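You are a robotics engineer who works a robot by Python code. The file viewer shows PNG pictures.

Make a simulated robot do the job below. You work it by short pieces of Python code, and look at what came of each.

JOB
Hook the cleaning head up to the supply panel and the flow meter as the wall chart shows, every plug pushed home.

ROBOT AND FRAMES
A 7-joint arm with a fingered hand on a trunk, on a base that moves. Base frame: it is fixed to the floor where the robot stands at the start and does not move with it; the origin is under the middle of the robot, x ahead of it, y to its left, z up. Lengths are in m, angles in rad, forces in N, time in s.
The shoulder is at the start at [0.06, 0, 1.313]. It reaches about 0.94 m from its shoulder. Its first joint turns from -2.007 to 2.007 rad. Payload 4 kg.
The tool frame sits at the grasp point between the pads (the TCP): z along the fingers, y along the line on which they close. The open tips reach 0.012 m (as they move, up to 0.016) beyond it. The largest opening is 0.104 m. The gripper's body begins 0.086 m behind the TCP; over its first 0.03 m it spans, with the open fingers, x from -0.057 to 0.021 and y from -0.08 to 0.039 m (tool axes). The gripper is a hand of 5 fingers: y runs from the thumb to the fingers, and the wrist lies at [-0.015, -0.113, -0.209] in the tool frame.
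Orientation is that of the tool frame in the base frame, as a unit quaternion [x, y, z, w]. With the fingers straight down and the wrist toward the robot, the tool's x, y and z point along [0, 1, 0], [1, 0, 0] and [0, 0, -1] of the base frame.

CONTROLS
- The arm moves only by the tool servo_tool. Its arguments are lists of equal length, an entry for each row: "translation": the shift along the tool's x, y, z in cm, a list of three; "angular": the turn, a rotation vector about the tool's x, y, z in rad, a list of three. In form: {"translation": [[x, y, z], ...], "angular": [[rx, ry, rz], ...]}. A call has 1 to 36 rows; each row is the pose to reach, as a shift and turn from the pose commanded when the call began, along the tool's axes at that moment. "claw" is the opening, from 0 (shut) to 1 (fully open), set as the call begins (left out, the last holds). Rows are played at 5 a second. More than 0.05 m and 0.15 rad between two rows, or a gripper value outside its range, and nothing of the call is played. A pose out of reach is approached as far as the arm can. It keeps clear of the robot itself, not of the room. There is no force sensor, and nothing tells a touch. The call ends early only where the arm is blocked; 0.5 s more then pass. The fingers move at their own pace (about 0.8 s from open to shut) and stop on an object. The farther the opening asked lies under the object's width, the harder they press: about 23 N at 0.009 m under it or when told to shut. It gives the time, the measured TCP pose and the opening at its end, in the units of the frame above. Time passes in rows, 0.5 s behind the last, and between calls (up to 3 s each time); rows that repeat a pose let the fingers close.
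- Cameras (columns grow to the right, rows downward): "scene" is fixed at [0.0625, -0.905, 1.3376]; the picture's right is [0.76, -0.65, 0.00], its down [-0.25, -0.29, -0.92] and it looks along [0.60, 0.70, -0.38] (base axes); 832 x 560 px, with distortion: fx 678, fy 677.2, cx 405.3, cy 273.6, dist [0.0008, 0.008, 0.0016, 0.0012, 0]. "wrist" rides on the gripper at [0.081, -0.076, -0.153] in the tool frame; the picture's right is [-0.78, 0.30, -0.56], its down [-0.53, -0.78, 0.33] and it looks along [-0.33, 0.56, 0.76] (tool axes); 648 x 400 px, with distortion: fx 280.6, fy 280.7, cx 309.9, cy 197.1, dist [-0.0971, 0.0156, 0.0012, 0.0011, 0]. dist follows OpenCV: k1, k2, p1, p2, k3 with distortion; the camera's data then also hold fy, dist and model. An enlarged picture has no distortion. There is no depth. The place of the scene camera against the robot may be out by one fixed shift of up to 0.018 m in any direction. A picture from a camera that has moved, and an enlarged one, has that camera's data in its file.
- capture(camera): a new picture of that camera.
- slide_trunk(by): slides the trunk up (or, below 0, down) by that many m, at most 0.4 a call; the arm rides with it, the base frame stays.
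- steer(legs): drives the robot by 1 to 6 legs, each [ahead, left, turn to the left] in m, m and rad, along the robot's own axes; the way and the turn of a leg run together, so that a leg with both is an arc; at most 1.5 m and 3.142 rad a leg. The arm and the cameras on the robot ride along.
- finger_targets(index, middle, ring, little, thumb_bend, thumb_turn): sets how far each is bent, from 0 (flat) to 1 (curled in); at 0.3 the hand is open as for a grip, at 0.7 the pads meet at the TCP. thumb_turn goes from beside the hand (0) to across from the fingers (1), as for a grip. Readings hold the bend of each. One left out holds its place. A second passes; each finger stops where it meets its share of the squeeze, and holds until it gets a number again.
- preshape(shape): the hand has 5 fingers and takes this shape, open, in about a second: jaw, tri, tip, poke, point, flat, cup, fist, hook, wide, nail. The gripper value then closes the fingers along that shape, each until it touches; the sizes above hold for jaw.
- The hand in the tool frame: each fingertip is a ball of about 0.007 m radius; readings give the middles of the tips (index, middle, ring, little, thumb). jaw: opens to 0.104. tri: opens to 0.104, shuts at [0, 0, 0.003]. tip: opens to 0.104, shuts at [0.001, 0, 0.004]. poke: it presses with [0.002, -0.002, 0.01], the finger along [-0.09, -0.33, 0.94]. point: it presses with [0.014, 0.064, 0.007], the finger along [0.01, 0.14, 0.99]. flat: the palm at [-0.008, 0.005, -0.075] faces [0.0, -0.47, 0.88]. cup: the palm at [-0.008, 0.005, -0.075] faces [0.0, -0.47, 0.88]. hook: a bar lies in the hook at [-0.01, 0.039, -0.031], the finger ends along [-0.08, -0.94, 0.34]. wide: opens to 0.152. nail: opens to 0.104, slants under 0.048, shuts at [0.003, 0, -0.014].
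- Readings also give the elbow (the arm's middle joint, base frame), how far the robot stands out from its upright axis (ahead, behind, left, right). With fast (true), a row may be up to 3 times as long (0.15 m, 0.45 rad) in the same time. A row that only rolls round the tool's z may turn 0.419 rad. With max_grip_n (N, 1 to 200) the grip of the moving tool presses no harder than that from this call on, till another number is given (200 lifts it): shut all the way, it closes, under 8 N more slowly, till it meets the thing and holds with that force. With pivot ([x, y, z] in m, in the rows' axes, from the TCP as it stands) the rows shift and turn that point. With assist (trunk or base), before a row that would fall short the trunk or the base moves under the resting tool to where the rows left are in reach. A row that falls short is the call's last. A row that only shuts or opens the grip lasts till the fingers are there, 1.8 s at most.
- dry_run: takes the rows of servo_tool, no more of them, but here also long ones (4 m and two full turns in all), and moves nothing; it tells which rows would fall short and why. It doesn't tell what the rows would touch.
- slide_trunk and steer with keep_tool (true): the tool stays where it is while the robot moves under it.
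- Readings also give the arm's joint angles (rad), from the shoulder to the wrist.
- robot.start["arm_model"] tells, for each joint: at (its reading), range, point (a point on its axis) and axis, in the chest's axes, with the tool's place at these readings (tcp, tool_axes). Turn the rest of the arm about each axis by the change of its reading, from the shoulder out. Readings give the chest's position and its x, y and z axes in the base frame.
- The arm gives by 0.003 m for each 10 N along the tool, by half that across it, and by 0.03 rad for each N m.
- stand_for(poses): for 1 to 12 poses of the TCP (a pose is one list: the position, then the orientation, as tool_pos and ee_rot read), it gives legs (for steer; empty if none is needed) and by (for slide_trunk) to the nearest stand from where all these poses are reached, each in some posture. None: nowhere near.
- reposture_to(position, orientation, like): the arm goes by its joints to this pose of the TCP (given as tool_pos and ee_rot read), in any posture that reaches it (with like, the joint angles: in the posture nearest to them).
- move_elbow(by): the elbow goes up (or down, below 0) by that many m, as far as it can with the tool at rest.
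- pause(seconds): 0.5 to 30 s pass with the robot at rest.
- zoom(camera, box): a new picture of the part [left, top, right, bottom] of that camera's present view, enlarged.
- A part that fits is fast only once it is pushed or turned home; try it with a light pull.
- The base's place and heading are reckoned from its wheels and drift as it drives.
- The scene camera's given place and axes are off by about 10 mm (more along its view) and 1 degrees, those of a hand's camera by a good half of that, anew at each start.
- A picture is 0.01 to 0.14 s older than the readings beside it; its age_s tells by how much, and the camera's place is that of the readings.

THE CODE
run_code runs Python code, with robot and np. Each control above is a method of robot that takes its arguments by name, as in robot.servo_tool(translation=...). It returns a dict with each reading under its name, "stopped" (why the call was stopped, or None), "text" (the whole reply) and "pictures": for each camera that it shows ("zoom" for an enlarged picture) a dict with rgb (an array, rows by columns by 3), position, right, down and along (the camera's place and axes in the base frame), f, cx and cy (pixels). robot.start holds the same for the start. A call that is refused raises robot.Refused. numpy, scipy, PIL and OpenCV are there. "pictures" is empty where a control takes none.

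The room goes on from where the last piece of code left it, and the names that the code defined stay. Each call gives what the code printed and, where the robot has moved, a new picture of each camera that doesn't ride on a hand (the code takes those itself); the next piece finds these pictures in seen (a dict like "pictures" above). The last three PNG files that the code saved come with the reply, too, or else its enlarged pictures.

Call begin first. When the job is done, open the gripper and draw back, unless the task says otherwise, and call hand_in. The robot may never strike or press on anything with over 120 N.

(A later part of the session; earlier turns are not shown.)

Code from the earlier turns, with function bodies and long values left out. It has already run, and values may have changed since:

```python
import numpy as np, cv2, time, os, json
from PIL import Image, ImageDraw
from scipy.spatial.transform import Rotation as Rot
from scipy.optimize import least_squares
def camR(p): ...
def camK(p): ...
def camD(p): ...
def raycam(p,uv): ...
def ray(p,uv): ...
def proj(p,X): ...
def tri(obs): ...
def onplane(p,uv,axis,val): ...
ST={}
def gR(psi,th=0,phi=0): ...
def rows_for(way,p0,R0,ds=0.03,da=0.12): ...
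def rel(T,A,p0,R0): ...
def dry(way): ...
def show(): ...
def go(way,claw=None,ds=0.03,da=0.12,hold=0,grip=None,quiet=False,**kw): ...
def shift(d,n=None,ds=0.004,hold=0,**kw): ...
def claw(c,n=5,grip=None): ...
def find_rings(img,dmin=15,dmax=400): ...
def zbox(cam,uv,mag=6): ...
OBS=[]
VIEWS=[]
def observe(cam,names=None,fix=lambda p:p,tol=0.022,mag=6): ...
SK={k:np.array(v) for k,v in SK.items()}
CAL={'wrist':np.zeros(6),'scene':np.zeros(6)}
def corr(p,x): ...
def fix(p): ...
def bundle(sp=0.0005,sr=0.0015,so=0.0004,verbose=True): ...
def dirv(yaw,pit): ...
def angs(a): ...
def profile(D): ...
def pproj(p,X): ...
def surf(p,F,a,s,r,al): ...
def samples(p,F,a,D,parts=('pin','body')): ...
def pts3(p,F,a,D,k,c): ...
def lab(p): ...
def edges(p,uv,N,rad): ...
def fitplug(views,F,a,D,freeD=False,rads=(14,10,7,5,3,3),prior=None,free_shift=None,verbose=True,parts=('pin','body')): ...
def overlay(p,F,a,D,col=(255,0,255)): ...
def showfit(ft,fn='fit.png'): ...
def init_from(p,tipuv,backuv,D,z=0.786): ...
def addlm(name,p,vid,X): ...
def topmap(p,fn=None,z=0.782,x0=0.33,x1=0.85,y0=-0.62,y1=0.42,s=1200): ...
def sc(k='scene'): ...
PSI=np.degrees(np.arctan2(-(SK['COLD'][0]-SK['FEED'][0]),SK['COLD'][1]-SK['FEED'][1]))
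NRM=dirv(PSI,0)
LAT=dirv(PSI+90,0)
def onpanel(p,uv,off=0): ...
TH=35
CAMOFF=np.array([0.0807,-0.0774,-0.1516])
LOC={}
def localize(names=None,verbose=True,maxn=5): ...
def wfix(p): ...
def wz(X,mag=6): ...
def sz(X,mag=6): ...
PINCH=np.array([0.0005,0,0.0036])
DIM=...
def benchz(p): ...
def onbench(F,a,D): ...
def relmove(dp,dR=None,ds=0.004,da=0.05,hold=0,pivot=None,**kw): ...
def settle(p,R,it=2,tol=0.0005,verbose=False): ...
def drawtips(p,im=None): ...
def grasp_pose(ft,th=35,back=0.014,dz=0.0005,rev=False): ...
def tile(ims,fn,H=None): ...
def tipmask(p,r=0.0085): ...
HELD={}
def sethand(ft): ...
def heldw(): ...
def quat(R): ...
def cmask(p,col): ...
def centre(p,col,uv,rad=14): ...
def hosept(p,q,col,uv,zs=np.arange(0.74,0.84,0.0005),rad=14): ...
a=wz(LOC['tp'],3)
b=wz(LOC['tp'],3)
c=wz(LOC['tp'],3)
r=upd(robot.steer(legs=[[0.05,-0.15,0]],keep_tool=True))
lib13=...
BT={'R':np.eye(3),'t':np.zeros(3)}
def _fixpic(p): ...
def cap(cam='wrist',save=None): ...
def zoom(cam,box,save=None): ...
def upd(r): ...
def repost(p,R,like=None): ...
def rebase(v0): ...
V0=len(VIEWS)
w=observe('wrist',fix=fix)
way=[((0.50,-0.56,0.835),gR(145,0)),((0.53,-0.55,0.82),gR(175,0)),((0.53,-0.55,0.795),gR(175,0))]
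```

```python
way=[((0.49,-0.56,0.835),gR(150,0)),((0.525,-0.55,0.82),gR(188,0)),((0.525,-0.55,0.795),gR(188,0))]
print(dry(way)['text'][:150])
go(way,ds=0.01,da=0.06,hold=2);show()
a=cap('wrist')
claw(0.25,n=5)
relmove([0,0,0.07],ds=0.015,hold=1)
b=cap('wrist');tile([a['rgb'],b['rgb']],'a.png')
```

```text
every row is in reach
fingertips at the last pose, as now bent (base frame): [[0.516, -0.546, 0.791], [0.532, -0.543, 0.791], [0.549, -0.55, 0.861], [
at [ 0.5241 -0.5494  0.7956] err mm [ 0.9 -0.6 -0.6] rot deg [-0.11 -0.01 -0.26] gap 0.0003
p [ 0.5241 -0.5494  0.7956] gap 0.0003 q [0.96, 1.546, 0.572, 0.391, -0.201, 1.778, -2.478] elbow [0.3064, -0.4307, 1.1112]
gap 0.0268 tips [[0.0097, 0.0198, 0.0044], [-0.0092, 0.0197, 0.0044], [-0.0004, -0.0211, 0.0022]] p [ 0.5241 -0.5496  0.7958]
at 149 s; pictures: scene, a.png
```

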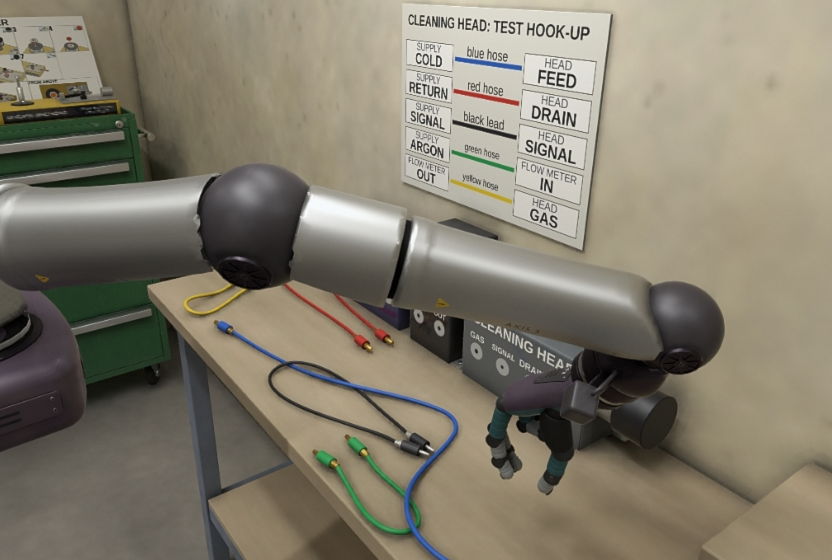

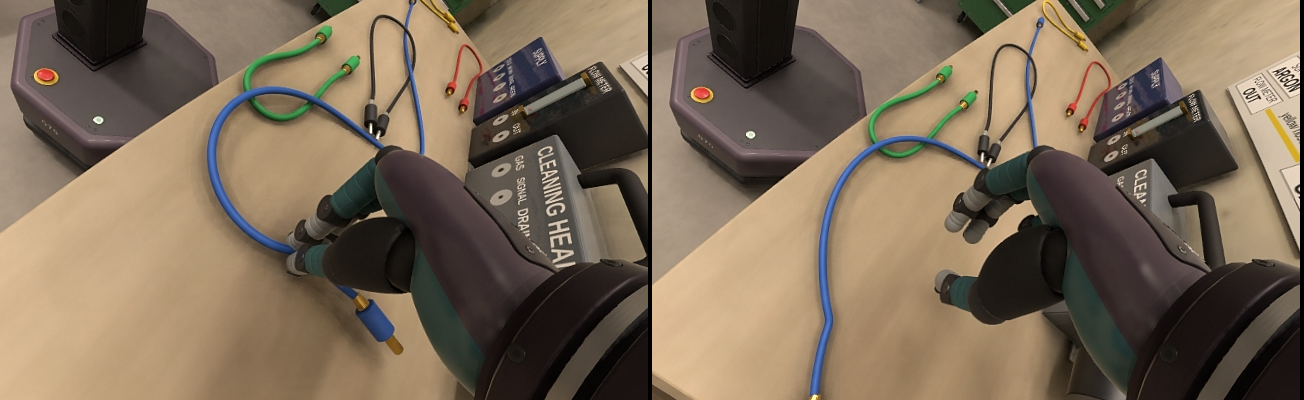

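```python
w=observe('wrist',fix=fix)
print(onplane(fix(w),np.array([(165,398),(175,320),(175,220)],float),2,0.783))
go([((0.50,-0.56,0.92),gR(130,0))],hold=2);w=observe('wrist',fix=fix)
go([((0.46,-0.62,0.92),gR(80,0))],hold=2);w=observe('wrist',fix=fix);Image.fromarray(w['rgb']).save('w.png');w1=w
go([((0.47,-0.45,0.95),gR(80,0,-25))],hold=2);w=observe('wrist',fix=fix)
go([((0.50,-0.25,0.95),gR(90,0,-25))],hold=2);w=observe('wrist',fix=fix)
go([((0.55,-0.05,0.95),gR(60,20,0))],hold=2);w=observe('wrist',fix=fix);show()
rebase(V0);print(BT)
```

```text
wrist 19 {'OUT': 2.2, 'IN': 2.1, 'ARGON': 2.0, 'SSIG': 2.0, 'RET': 1.9, 'COLD': 1.9}
[[ 0.5145 -0.6643  0.783 ]
 [ 0.4899 -0.6194  0.783 ]
 [ 0.443  -0.5587  0.783 ]]
at [ 0.4993 -0.5581  0.9188] err mm [ 0.7 -1.9  1.2] rot deg [ 0.1  -0.05  0.16] gap 0.024
wrist 20 {'FEED': 1.4, 'DRAIN': 1.5, 'HSIG': 1.5, 'GAS': 1.5}
at [ 0.4598 -0.6228  0.9203] err mm [ 0.2  2.8 -0.3] rot deg [ 0.07 -0.09 -0.02] gap 0.024
wrist 21 {'FEED': 2.6}
at [ 0.4702 -0.4507  0.9514] err mm [-0.2  0.7 -1.4] rot deg [-0.02  0.02  0.22] gap 0.024
wrist 22 {'FEED': 1.1, 'DRAIN': 1.2, 'GAS': 1.2, 'HSIG': 1.2, 'OUT': 1.3, 'IN': 1.3}
at [ 0.5012 -0.2483  0.951 ] err mm [-1.2 -1.7 -1. ] rot deg [ 0.11  0.08 -0.14] gap 0.024
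wrist 23 {'OUT': 1.2, 'IN': 1.4, 'ARGON': 1.7, 'SSIG': 1.9, 'RET': 2.0, 'COLD': 2.1}
at [ 0.5483 -0.05    0.9474] err mm [1.7 0.  2.6] rot deg [ 0.02 -0.04 -0.06] gap 0.024
wrist 24 {'FEED': 2.9, 'DRAIN': 2.8, 'HSIG': 2.7, 'IN': 2.6, 'SSIG': 2.5, 'ARGON': 2.5, 'RET': 2.6, 'COLD': 2.6}
p [ 0.5483 -0.05    0.9474] gap 0.024 q [-0.915, 0.447, -0.747, 2.22, 2.88, 0.099, -1.909] elbow [0.1985, -0.0294, 1.418]
rebase [ 1.68 -1.53  0.05  0.01 -0.   -0.3 ] sd [0.24 0.21 0.24 0.37 0.99 0.44] cost 16.4
{'R': array([[ 1.    ,  0.0003, -0.    ],
       [-0.0003,  1.    , -0.    ],
       [ 0.    ,  0.    ,  1.    ]]), 't': array([ 0.0017, -0.0013,  0.    ])}
at 163 s; pictures: scene, w.png
```

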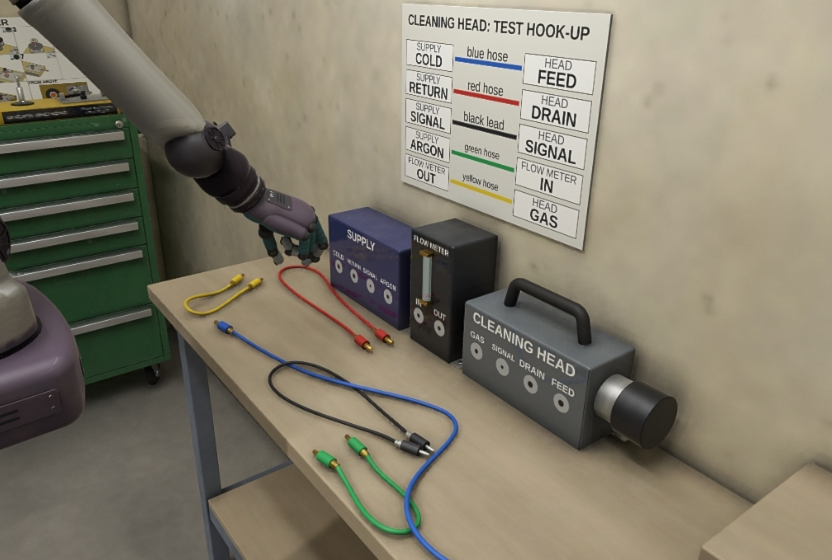

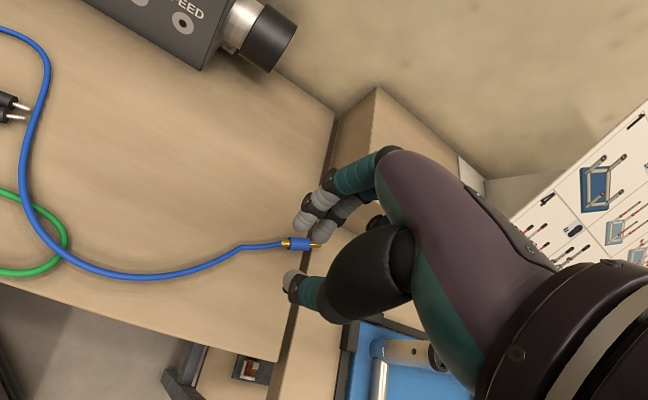

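```python
lib14=r'''
AM=robot.start['arm_model'];QA=np.array(AM['at']);QR=np.array(AM['range']);PT=np.array(AM['point']);AX=np.array(AM['axis']);AX/=np.linalg.norm(AX,axis=1)[:,None]
TA=np.array(AM['tool_axes']).T
def fk(q,allp=False):
    R=np.eye(3);t=np.zeros(3);P=[]
    for i in range(7):
        P.append(R@PT[i]+t);Ri=Rot.from_rotvec(AX[i]*(q[i]-QA[i])).as_matrix();t=t+R@(PT[i]-Ri@PT[i]);R=R@Ri
    c=np.array(ST['r']['chest position'])+BT['t']
    p=R@np.array(AM['tcp'])+t+c
    return (p,R@TA,np.array(P)+c) if allp else (p,R@TA)
def ik(p,R,q0,w=0.02):
    def f(q):
        pp,RR,P=fk(q,True);m=np.minimum(q-QR[:,0],QR[:,1]-q)
        return np.r_[(pp-p)*100,Rot.from_matrix(RR.T@R).as_rotvec()*20,(q-q0)*w,np.maximum(0,0.7-m)*0.3,max(0,1.2-P[3][2])*1.0]
    s=least_squares(f,np.clip(q0,QR[:,0]+1e-3,QR[:,1]-1e-3),bounds=(QR[:,0],QR[:,1]),max_nfev=60)
    return s.x,np.linalg.norm(s.fun[:6])
def plan(way,n=10,show=3,seed=0):
    rng=np.random.default_rng(seed);out=[]
    T,A=rows_for(way[1:],np.array(way[0][0],float),way[0][1],0.12,0.4);T=[np.array(way[0][0],float)]+T;A=[way[0][1]]+A
    for k in range(n):
        q=np.array(ST['r']['joint angles']) if k==0 else np.r_[rng.uniform(-0.5,1.2),rng.uniform(0.6,1.4),rng.uniform(-0.8,0.8),1.5,rng.uniform(-2,2),rng.uniform(-1.2,1.2),rng.uniform(-2,2)]
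        Q=[];e=0
        for p,R in zip(T,A):
            q,ee=ik(p,R,q);Q.append(q);e=max(e,ee)
            if e>0.3: break
        if e>0.3: continue
        Q=np.array(Q);m=np.minimum(Q-QR[:,0],QR[:,1]-Q).min();out.append((m-0.05*np.abs(np.diff(Q,axis=0)).sum() if len(Q)>1 else m,m,Q))
    out.sort(key=lambda o:-o[0])
    for s,m,Q in out[:show]: print('score %.2f margin %.2f'%(s,m),np.round(Q[0],2),'->',np.round(Q[-1],2),'elbow',np.round(fk(Q[0],True)[2][3],2),np.round(fk(Q[-1],True)[2][3],2))
    return [o[2] for o in out]
def inspose(n,d=0.0,th=35): return SK[n]-NRM*(0.016+d)+[0,0,0.005],gR(PSI,th)
'''
open('lib14.py','w').write(lib14); exec(lib14)
print(fk(ST['r']['joint angles'])[0],ST['p'])
w1f=fix(w1);print(onplane(w1f,np.array([(319,245),(281,243)],float),2,0.786)+BT['t'])
t0=time.time();Qs=plan([((0.52,-0.68,0.86),gR(-60,TH)),((0.52,-0.68,0.79),gR(-60,TH)),inspose('FEED',0.03)]);print(time.time()-t0)
```

```text
[ 0.5503 -0.0502  0.9482] [ 0.55   -0.0515  0.9474]
[[ 0.5265 -0.7178  0.786 ]
 [ 0.5114 -0.6648  0.786 ]]
score 0.81 margin 0.96 [ 0.75  1.11  0.12  1.2   1.9  -0.98 -0.2 ] -> [ 0.56  0.97  0.17  1.67  1.03 -0.57  0.16] elbow [ 0.34 -0.36  1.26] [ 0.35 -0.3   1.3 ]
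score 0.71 margin 0.87 [ 0.7   1.11  0.02  1.2   1.99 -0.93 -0.22] -> [ 0.49  0.96  0.07  1.67  1.04 -0.52  0.22] elbow [ 0.35 -0.35  1.26] [ 0.36 -0.28  1.3 ]
score 0.63 margin 0.80 [ 0.65  1.11 -0.06  1.2   2.06 -0.9  -0.24] -> [ 0.43  0.96 -0.01  1.67  1.03 -0.47  0.27] elbow [ 0.36 -0.34  1.26] [ 0.37 -0.26  1.3 ]
8.719091176986694
at 163 s; pictures: none, as the robot has not moved
```

```python
upd(robot.preshape(shape='tip'))
go([((0.50,-0.25,1.05),gR(30,25))],claw=0.23);show()
r=repost((0.50,-0.50,1.02),gR(-20,TH),like=ik(np.array((0.50,-0.50,1.02)),gR(-20,TH),Qs[0][0])[0]);show()
way=[((0.51,-0.66,0.92),gR(-60,TH)),((0.505,-0.67,0.83),gR(-60,TH))]
print(dry(way)['text'][:100])
go(way,claw=0.23,hold=2);show()
w=localize();z=wz([0.52,-0.692,0.786],5);tile([w['rgb'],z['rgb']],'a.png')
```

```text
at [ 0.4955 -0.2498  1.0465] err mm [ 4.5 -0.2  3.5] rot deg [-0.52 -0.03  0.22] gap 0.0242
p [ 0.4955 -0.2498  1.0465] gap 0.0242 q [-1.899, 0.12, -2.176, 2.316, 2.595, -0.187, -1.682] elbow [0.0947, -0.1079, 1.4512]
p [ 0.5008 -0.4998  1.02  ] gap 0.0242 q [0.883, 0.365, 0.351, 2.012, 1.597, -0.607, -0.323] elbow [0.1878, -0.2424, 1.4313]
every row is in reach
fingertips at the last pose, as now bent (base frame): [[0.487, -0.681, 0.827]
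at [ 0.5047 -0.6718  0.831 ] err mm [ 0.3  1.8 -1. ] rot deg [0.16 0.15 0.07] gap 0.0242
p [ 0.5047 -0.6718  0.831 ] gap 0.0242 q [0.815, 1.141, 0.215, 1.272, 1.756, -1.004, -0.077] elbow [0.327, -0.3789, 1.248]
loc [] d [0. 0. 0. 0. 0. 0.] sd [0.55 0.55 0.55] cost 0.0 tool [ 0.5037 -0.672   0.8302] vs reading [-1.1 -0.2 -0.9]
at 175 s; pictures: scene, a.png
```

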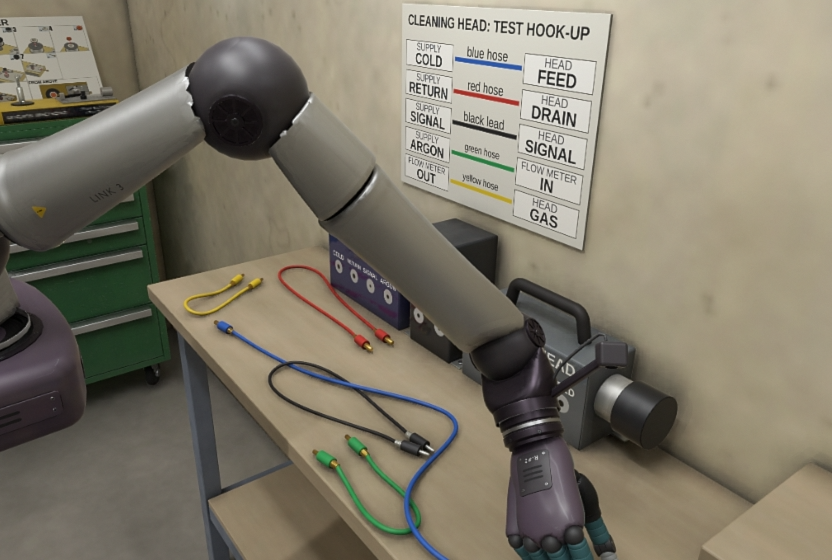

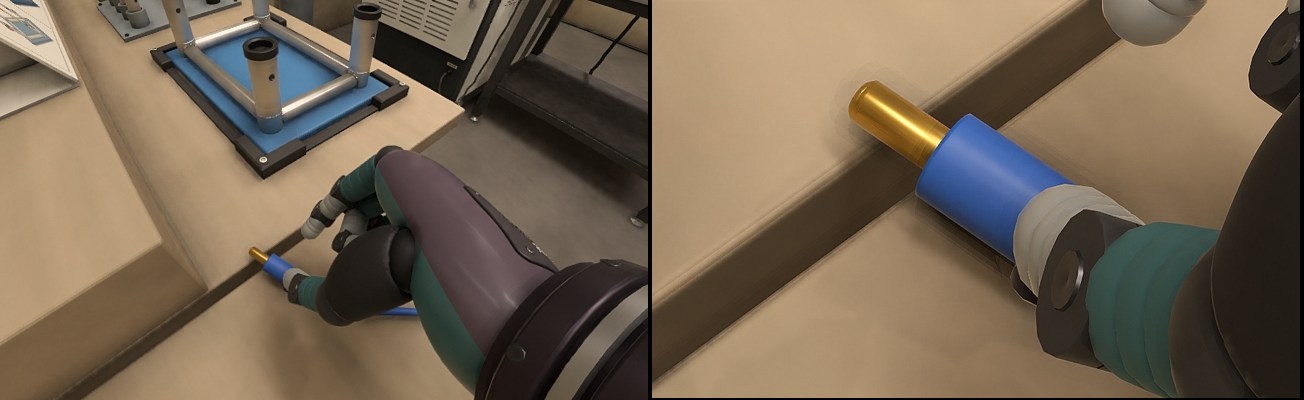

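```python
lib15=r'''
def pick_hover(ft,th=35,back=0.014,open_=None,rev=False,h=0.02,side=0.0,yaw=None):
    D=ft['D'];y,pit=angs(ft['a'])
    if yaw is not None: y=yaw
    R=gR(y+180,th) if rev else gR(y,th)
    c=ft['F']-ft['a']*back+side*dirv(y+90,0);c[2]=max(c[2]+0.0005,benchz(c)+0.0095)
    gp=c-R@PINCH
    go((gp+[0,0,h],R),claw=open_ or (2*D[0]+0.008)/0.104,ds=0.012,da=0.08,hold=2)
    localize(verbose=False,maxn=3);e=gp+[0,0,0.006]-LOC['tp'];relmove(e,R@LOC['tR'].T,hold=2)
    localize(verbose=False,maxn=3);e=gp-LOC['tp'];print('hover err',np.round(e*1000,1))
    relmove(e,ds=0.003,hold=2)
    localize(verbose=False,maxn=3);print('down err',np.round((gp-LOC['tp'])*1000,1),'gap',ST['r']['finger_gap'])
    return gp,R
def measure(col,F=None,a=None,scene=False,rads=(24,16,10,7,5,3,3),loc=True,fn='fit.png',extra=None):
    if loc: localize(verbose=False)
    if F is None: F,a=heldw()
    V=[tipmask(wz(F-a*0.003,5))];fs=[1e-6]
    if scene: V.append(tipmask(sz(F,8)));fs.append(0.0004)
    D=DIM[col];ft=fitplug(V[:1],F,a,D,rads=rads,verbose=not scene)
    if scene: ft=fitplug(V,ft['F'],ft['a'],D,rads=(7,5,3,3),free_shift=fs)
    sethand(ft)
    if fn: tile([overlay(p,ft['F']+s,ft['a'],ft['D']) for p,s in zip(ft['views'],ft['sh'])]+(extra or []),fn)
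    return ft
def guess(D,back=0.014,th=35):
    a=np.array([np.cos(np.radians(th)),0,np.sin(np.radians(th))]);t=np.array(ST['r']['fingertips']);m=(t[0]+t[4])/2
    HELD.update(a=a,F=m+a*back+0.0025*np.array([-a[2],0,a[0]]),D=D)
'''
open('lib15.py','w').write(lib15); exec(lib15)
D=DIM['blue']
t=onplane(z,(210,95),2,0.7855);F=onplane(z,(292,153),2,0.7855);a=(t-F)/np.linalg.norm(t-F)
ft=fitplug([tipmask(z)],F,a,D,prior=onbench);o1=overlay(z,ft['F'],ft['a'],D)
print(dry([(ft['F'],gR(angs(ft['a'])[0],TH))])['text'][:100])
gp,gr=pick_hover(ft,back=0.015)
b=wz(gp,5);tile([o1,drawtips(b)],'a.png');show()
```

```text
F [ 0.5205 -0.7005  0.7888] yaw,pitch [-76.    5.5] D [ 7.9 26.   3.9 17.9] inl [(0, 'pin', 53, 57), (0, 'body', 89, 126)] sd [0.08 0.22 0.47 0.1  0.33] shifts [ 0. -0.  0.]
every row is in reach
fingertips at the last pose, as now bent (base frame): [[0.5, -0.705, 0.785], 
at [ 0.5177 -0.6833  0.8108] err mm [-1.5 -0.3 -0.3] rot deg [-0.07 -0.19  0.22] gap 0.0242
hover err [ 0.1  1.1 -5.8]
down err [ 1.9 -0.8 -1.6] gap 0.0247
p [ 0.5148 -0.6812  0.7911] gap 0.0247 q [0.77, 1.374, 0.248, 0.89, 1.923, -1.25, -0.099] elbow [0.3547, -0.3859, 1.1737]
at 179 s; pictures: scene, a.png
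```

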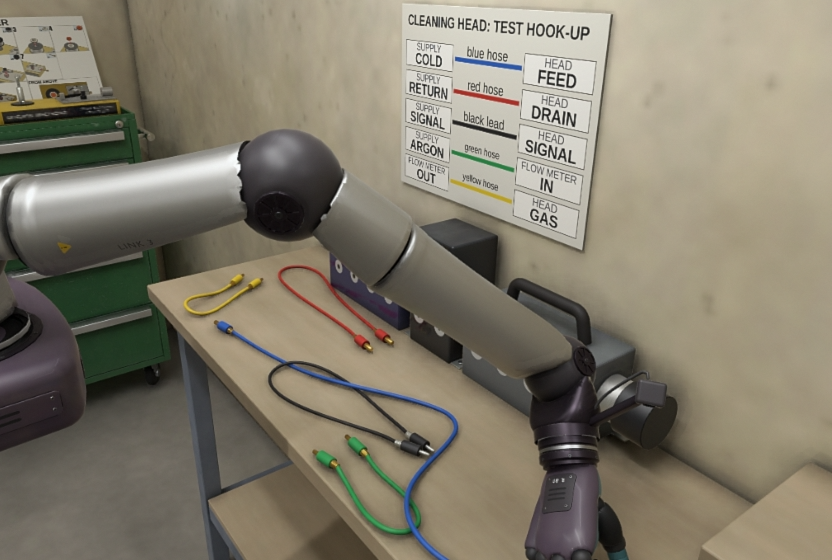

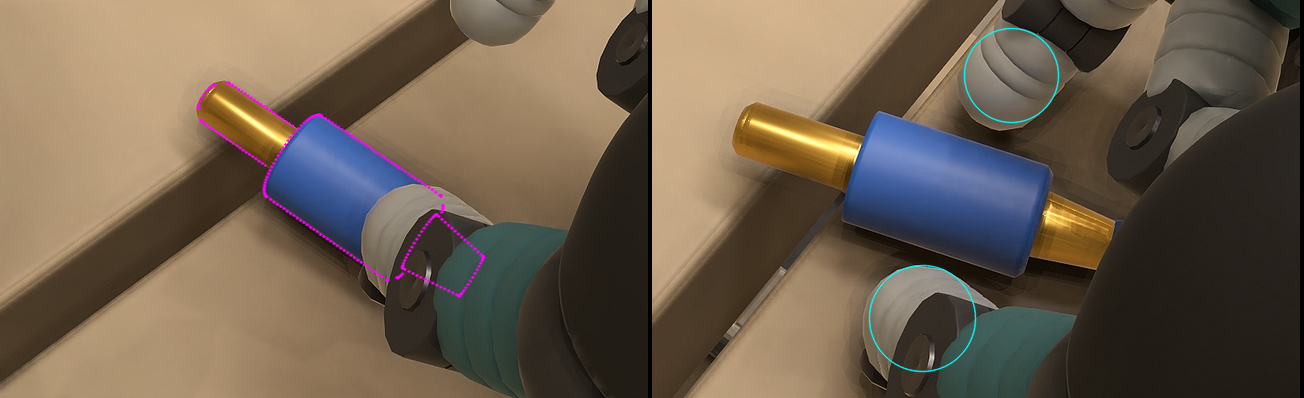

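```python
claw(0,n=6,grip=200)
relmove([0,0,0.02],ds=0.005,hold=2)
guess(D,0.015);ft=measure('blue');print(ST['r']['fingertips'])
```

```text
gap 0.0086 tips [[0.0008, 0.011, 0.0038], [-0.0087, -0.0034, -0.0554], [0.0026, -0.0126, 0.0028]] p [ 0.5152 -0.6815  0.7908]
F [ 0.5209 -0.6984  0.8067] yaw,pitch [-72.3   7.5] D [ 7.9 26.   3.9 17.9] inl [(0, 'pin', 57, 57), (0, 'body', 85, 144)] sd [0.07 0.07 0.18 0.1  0.19] shifts [ 0. -0.  0.]
in hand: F [13.4 -2.2 12. ] lean 27.3 side -3.9 pinch at s=-15.4 axis off pinch [-0.9  0.2  1.8] gap 0.0103
[[0.0008, 0.011, 0.0038], [-0.0086, -0.0021, -0.0587], [-0.025, -0.0038, -0.0661], [-0.0371, -0.0052, -0.0707], [0.0005, -0.0138, 0.0026]]
at 182 s; pictures: scene, fit.png
```

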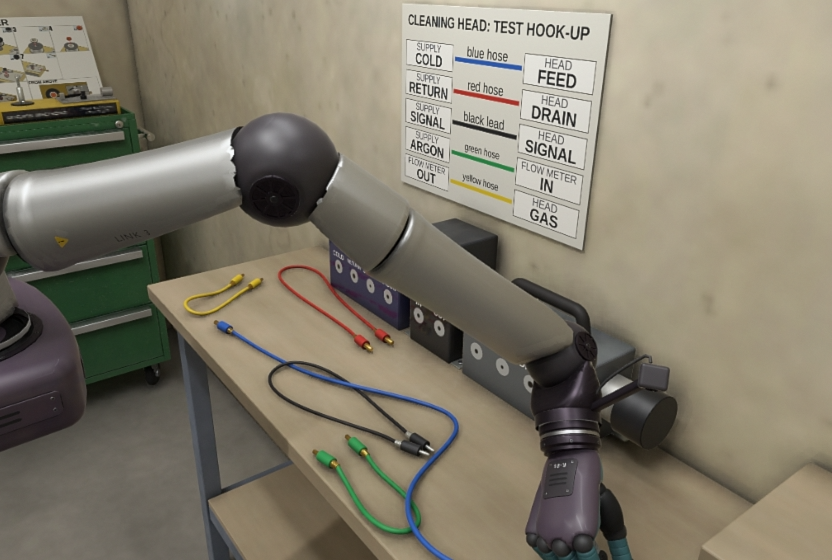

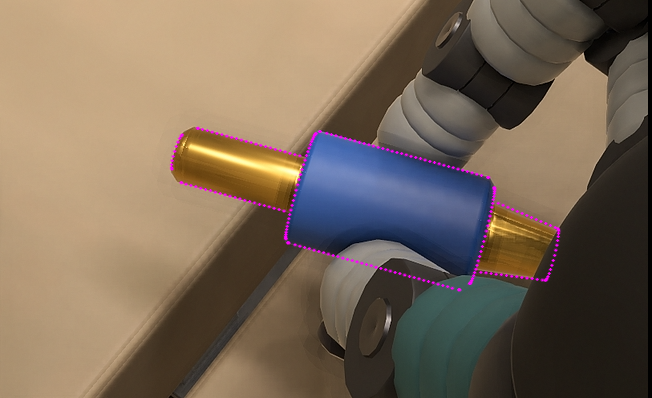

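```python
go([((0.56,-0.62,0.82),gR(-50,32)),((0.60,-0.54,0.83),gR(-20,30))],ds=0.012,da=0.06,hold=2);show()
ft=measure('blue',extra=[cap('wrist')['rgb']])
```

```text
at [ 0.6026 -0.5407  0.8299] err mm [-2.6  0.7  0.1] rot deg [-0.01  0.1  -0.33] gap 0.0092
p [ 0.6026 -0.5407  0.8299] gap 0.0092 q [0.705, 1.004, 0.246, 1.569, 1.377, -0.691, -0.14] elbow [0.3289, -0.3365, 1.2935]
F [ 0.6194 -0.5467  0.8264] yaw,pitch [-18.3   4.2] D [ 7.9 26.   3.9 17.9] inl [(0, 'pin', 59, 59), (0, 'body', 90, 144)] sd [0.03 0.09 0.19 0.1  0.19] shifts [ 0. -0.  0.]
in hand: F [13.9 -1.5 12.2] lean 25.9 side -1.3 pinch at s=-15.6 axis off pinch [-0.9 -0.4  1.8] gap 0.0092
at 187 s; pictures: scene, fit.png
```

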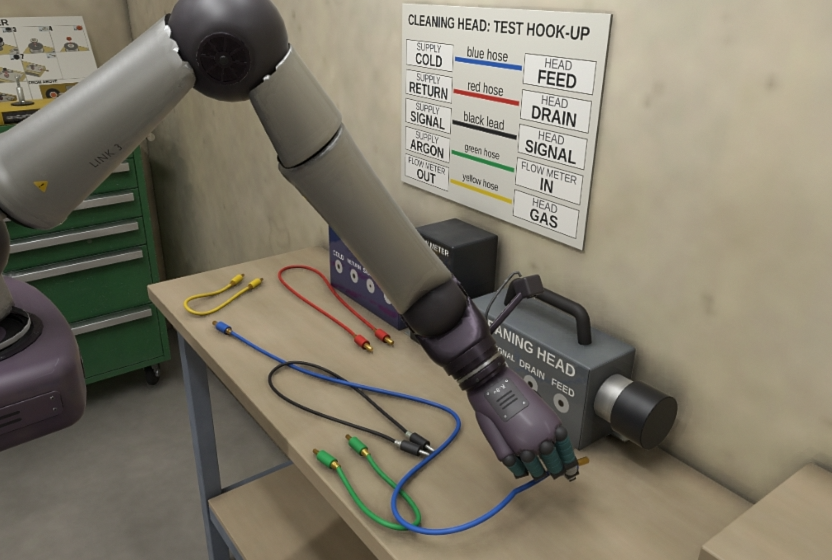

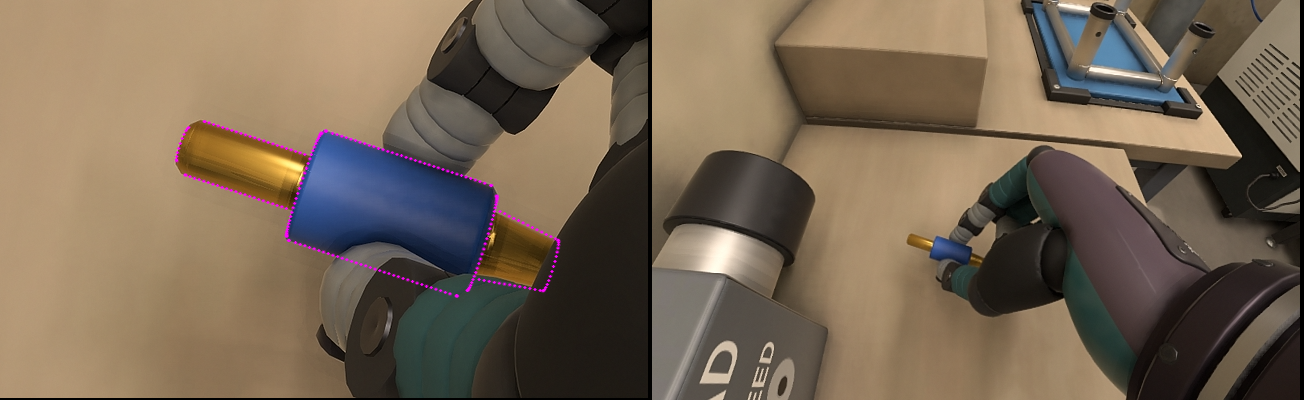

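```python
lib16=r'''
def aimpose(n,d,phi=0):
    a=HELD['a'];y=np.array([0,1.,0]);y=y-a*(a@y);y/=np.linalg.norm(y);Bt=np.c_[a,y,np.cross(a,y)]
    yw=Rot.from_rotvec(NRM*np.radians(phi)).apply(-LAT);Bw=np.c_[NRM,yw,np.cross(NRM,yw)];R=Bw@Bt.T
    return SK[n]-NRM*(d+HELD['D'][3])-R@HELD['F'],R
def report(n,ft):
    tip=ft['F']+ft['a']*ft['D'][3];e=tip-SK[n];y,p=angs(ft['a'])
    s=-(e@NRM)/(ft['a']@NRM);h=tip+ft['a']*s-SK[n]
    print('%s: tip %.2f mm short, left %.2f up %.2f | axis at face left %.2f up %.2f | yaw %.1f pitch %.1f | body gap %.2f'%(n,-e@NRM*1e3,e@LAT*1e3,e[2]*1e3,h@LAT*1e3,h[2]*1e3,y-PSI,p,(SK[n]-ft['F'])@NRM*1e3))
    return np.array([-e@NRM,e@LAT,e[2]]),np.array([y-PSI,p])
def markS(im,p,n):
    uv=proj(p,SK[n]);cv2.drawMarker(im,(int(round(uv[0])),int(round(uv[1]))),(0,255,255),0,9,1);return im
def look(n,col,scene=True,fn='fit.png',rads=(16,10,7,5,3,3)):
    localize(verbose=False);F,a=heldw();D=DIM[col]
    V=[tipmask(wz(F+a*0.004,5))]
    ft=fitplug(V,F,a,D,rads=rads,verbose=False)
    if scene:
        print('wrist only ',end='');report(n,ft)
        V.append(tipmask(sz(SK[n]-NRM*0.02,9)));ft=fitplug(V,ft['F'],ft['a'],D,rads=(7,5,3,3),free_shift=[0.00015,0.0001])
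    sethand(ft);ft['e'],ft['ang']=report(n,ft)
    if fn: tile([markS(overlay(p,ft['F']+s,ft['a'],ft['D']),p,n) for p,s in zip(ft['views'],ft['sh'])],fn)
    return ft
def correct(n,d,rot=True):
    p,R=aimpose(n,d)
    if not rot:
        F,a=heldw();return relmove(SK[n]-NRM*d-(F+a*HELD['D'][3]),hold=2,ds=0.003)
    return relmove(p-LOC['tp'],R@LOC['tR'].T,hold=2,ds=0.003,da=0.03)
'''
open('lib16.py','w').write(lib16); exec(lib16)
go([aimpose('FEED',0.035),aimpose('FEED',0.014)],ds=0.008,da=0.05,hold=2);show()
ft=look('FEED','blue')
```

```text
at [ 0.6458 -0.4627  0.8389] err mm [ 1.4  0.5 -1.3] rot deg [ 0.13  0.03 -0.09] gap 0.0092
p [ 0.6458 -0.4627  0.8389] gap 0.0092 q [0.614, 0.963, 0.286, 1.6, 1.381, -0.651, -0.3] elbow [0.3422, -0.3106, 1.3]
wrist only FEED: tip 15.03 mm short, left -0.18 up 2.29 | axis at face left -0.31 up 3.04 | yaw -0.5 pitch 2.9 | body gap 32.91
F [ 0.6641 -0.4625  0.8338] yaw,pitch [-4.3  3.1] D [ 7.9 26.   3.9 17.9] inl [(0, 'pin', 60, 61), (0, 'body', 89, 146), (1, 'pin', 0, 47), (1, 'body', 11, 134)] sd [0.05 0.07 0.13 0.09 0.19] shifts [ 0.01 -0.    0.01 -0.01  0.   -0.01]
in hand: F [14.2 -1.2 11.9] lean 22.9 side -0.8 pinch at s=-14.9 axis off pinch [-1.  -0.4  2.2] gap 0.0092
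FEED: tip 15.02 mm short, left -0.27 up 2.03 | axis at face left -0.37 up 2.85 | yaw -0.4 pitch 3.1 | body gap 32.89
at 190 s; pictures: scene, fit.png
```

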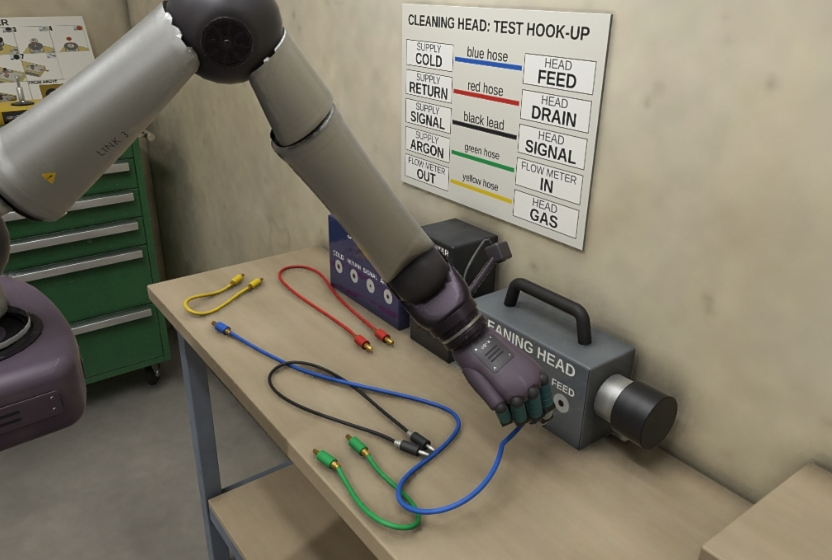

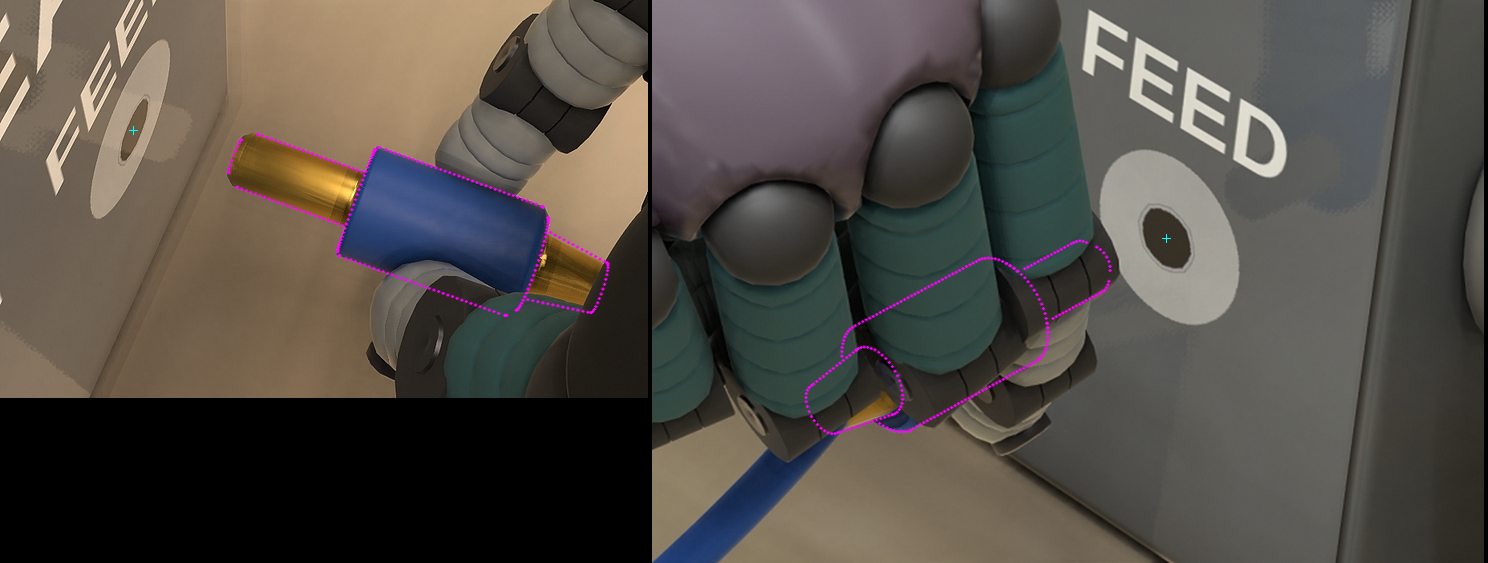

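```python
correct('FEED',0.006);ft=look('FEED','blue',scene=False)
correct('FEED',0.003,rot=False);ft=look('FEED','blue',scene=False)
s=sz(SK['FEED']-NRM*0.02,9);tile([markS(overlay(p,ft['F'],ft['a'],ft['D']),p,'FEED') for p in (ft['views'][0],s)],'fit.png')
```

```text
in hand: F [14.5 -1.3 11.1] lean 21.3 side -0.4 pinch at s=-14.8 axis off pinch [-0.7 -0.6  1.9] gap 0.0092
FEED: tip 7.63 mm short, left -0.43 up 1.38 | axis at face left -0.47 up 1.59 | yaw -0.3 pitch 1.6 | body gap 25.53
in hand: F [14.8 -1.3 10.7] lean 21.8 side 0.7 pinch at s=-14.9 axis off pinch [-0.5 -0.9  1.2] gap 0.0092
FEED: tip 1.92 mm short, left 0.55 up 0.28 | axis at face left 0.50 up 0.31 | yaw -1.5 pitch 1.1 | body gap 19.81
at 194 s; pictures: scene, fit.png
```

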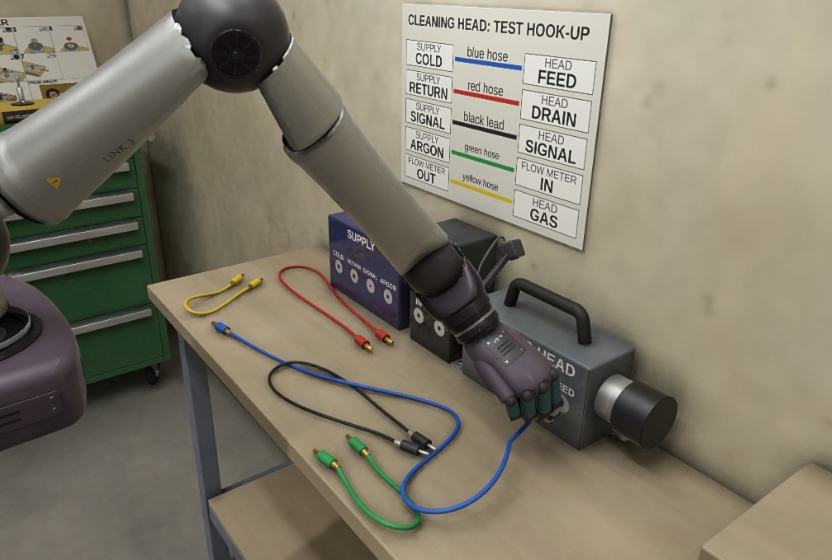

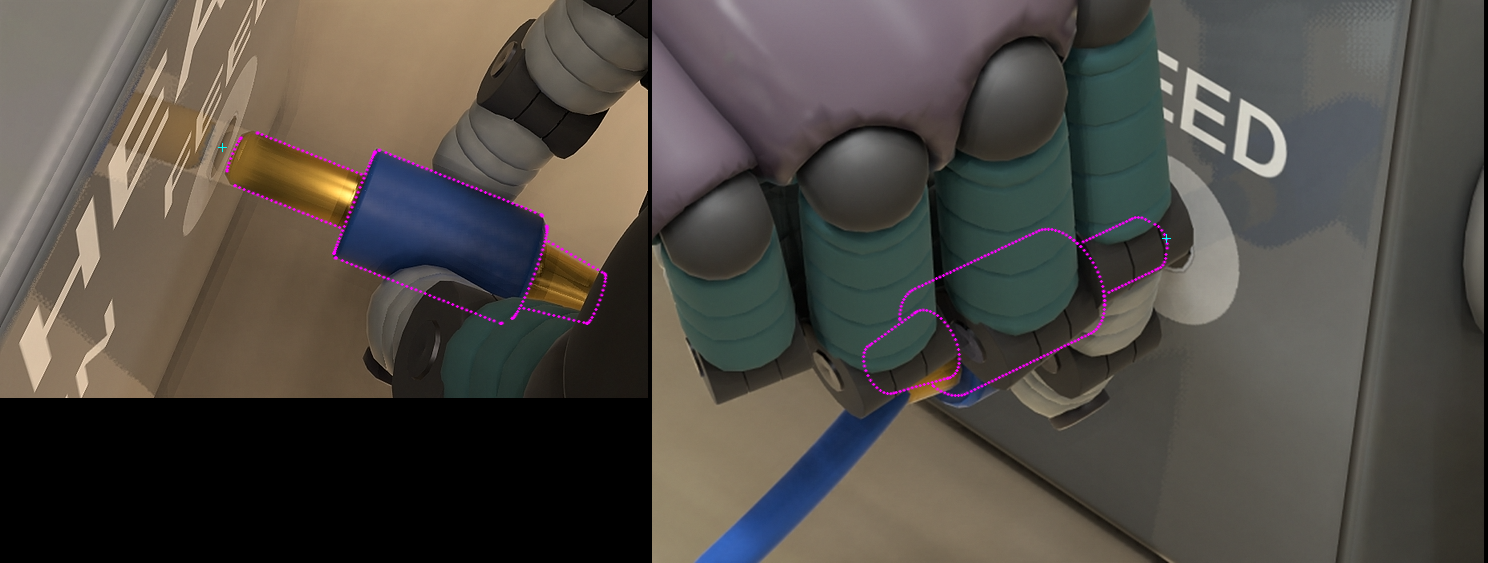

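```python
def push(d,lat=0,up=0,ds=0.0015):
    p0=LOC['tp'].copy();r=relmove(NRM*d+LAT*lat+[0,0,up],ds=ds,hold=2);return r
p0=LOC['tp'].copy();push(0.008)
ft=look('FEED','blue',scene=False);print('tool moved',(LOC['tp']-p0)@np.c_[NRM,LAT,[0,0,1]]*1e3)
s=sz(SK['FEED']-NRM*0.02,9);tile([markS(overlay(p,ft['F'],ft['a'],ft['D']),p,'FEED') for p in (ft['views'][0],s)],'fit.png')
```

```text
in hand: F [13.5 -0.3 11.3] lean 21.5 side -1.1 pinch at s=-14.3 axis off pinch [-0.9 -0.2  2.2] gap 0.0083
FEED: tip -5.82 mm short, left -0.20 up -0.57 | axis at face left -0.23 up -0.70 | yaw 0.2 pitch 1.3 | body gap 12.08
tool moved [ 8.6862 -0.2978  0.2727]
at 197 s; pictures: scene, fit.png
```

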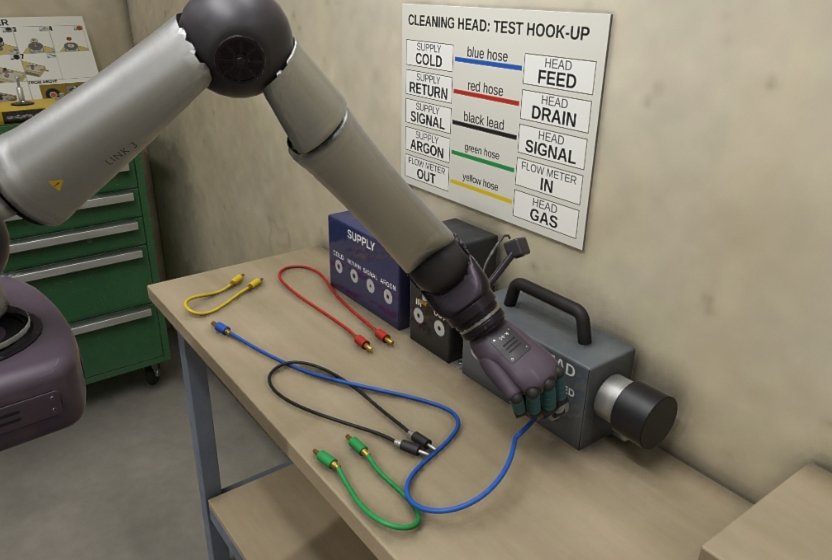

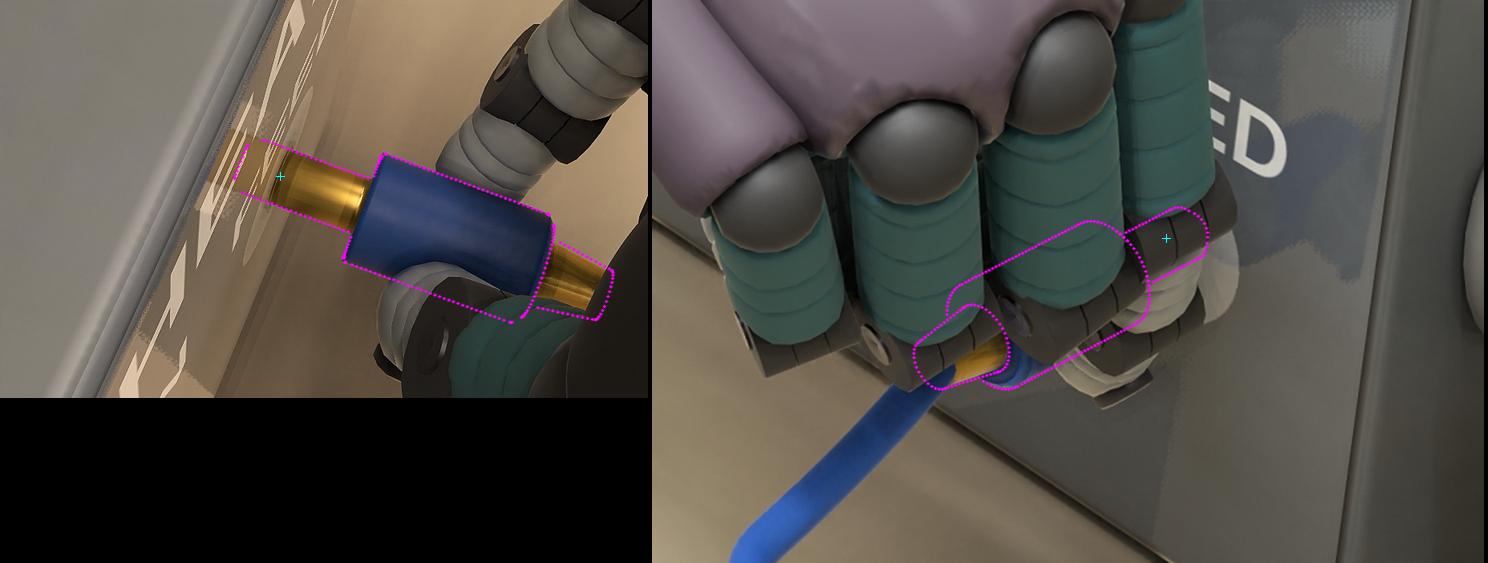

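```python
lib17=r'''
def look_in(n,col,fn='fit.png',F=None,a=None,mask=True,sfit=False):
    localize(verbose=False);D=DIM[col]
    if F is None: F,a=heldw()
    z=wz(F-a*0.004,6);s=sz(SK[n]-NRM*0.02,9)
    if mask: tipmask(z)
    def pr(F,a,D):
        h=F+a*((SK[n]-F)@NRM)/(a@NRM)-SK[n];return [h@LAT*4e3,h[2]*4e3,(a@LAT)*20,a[2]*20]
    ft=fitplug([z,s] if sfit else [z],F,a,D,rads=(24,16,10,7,5,3,3),prior=pr,parts=('body',),verbose=False,free_shift=[1e-4,1e-4] if sfit else None)
    if mask: sethand(ft)
    ft['e'],ft['ang']=report(n,ft);ft['gap']=(SK[n]-ft['F'])@NRM
    ft['ims']=[markS(overlay(p,ft['F'],ft['a'],D),p,n) for p in (z,s)];ft['raw']=[z['rgb'],s['rgb']]
    print('   tool depth %.1f left %.1f up %.1f'%tuple((LOC['tp']-SK[n])@np.c_[NRM,LAT,[0,0,1]]*1e3),'tips',[ST['r']['fingertips'][i] for i in (0,4)])
    if fn: tile(ft['ims'],fn)
    return ft
'''
open('lib17.py','w').write(lib17); exec(lib17)
ims=[]
for d in (0.005,0.004,0.003):
    push(d);ft=look_in('FEED','blue');ims.append(ft['ims'][0])
tile(ims,'a.png')
```

```text
in hand: F [13.4 -0.7 10.9] lean 22.6 side -2.2 pinch at s=-14.1 axis off pinch [-0.9 -0.4  2.2] gap 0.0087
FEED: tip -7.99 mm short, left 0.12 up 0.05 | axis at face left -0.05 up 0.03 | yaw 1.3 pitch 0.1 | body gap 9.91
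   tool depth -26.4 left -0.7 up 4.9 tips [[0.001, 0.0124, 0.0045], [0.0015, -0.0119, 0.002]]
in hand: F [13.2 -1.  10.2] lean 20.6 side -2.6 pinch at s=-13.7 axis off pinch [-0.8 -0.6  2.1] gap 0.0089
FEED: tip -10.83 mm short, left -0.32 up 0.59 | axis at face left -0.63 up 0.17 | yaw 1.6 pitch 2.2 | body gap 7.05
   tool depth -23.2 left -1.6 up 4.2 tips [[0.001, 0.0124, 0.0045], [0.0015, -0.0119, 0.002]]
in hand: F [12.4 -0.9 10.5] lean 20.0 side -3.4 pinch at s=-13.9 axis off pinch [-0.9 -0.2  2.3] gap 0.0088
FEED: tip -11.46 mm short, left 0.31 up 0.64 | axis at face left -0.11 up 0.09 | yaw 2.1 pitch 2.8 | body gap 6.40
   tool depth -21.9 left -0.9 up 4.6 tips [[0.001, 0.0124, 0.0045], [-0.0005, -0.012, 0.0023]]
at 200 s; pictures: scene, fit.png, a.png
```

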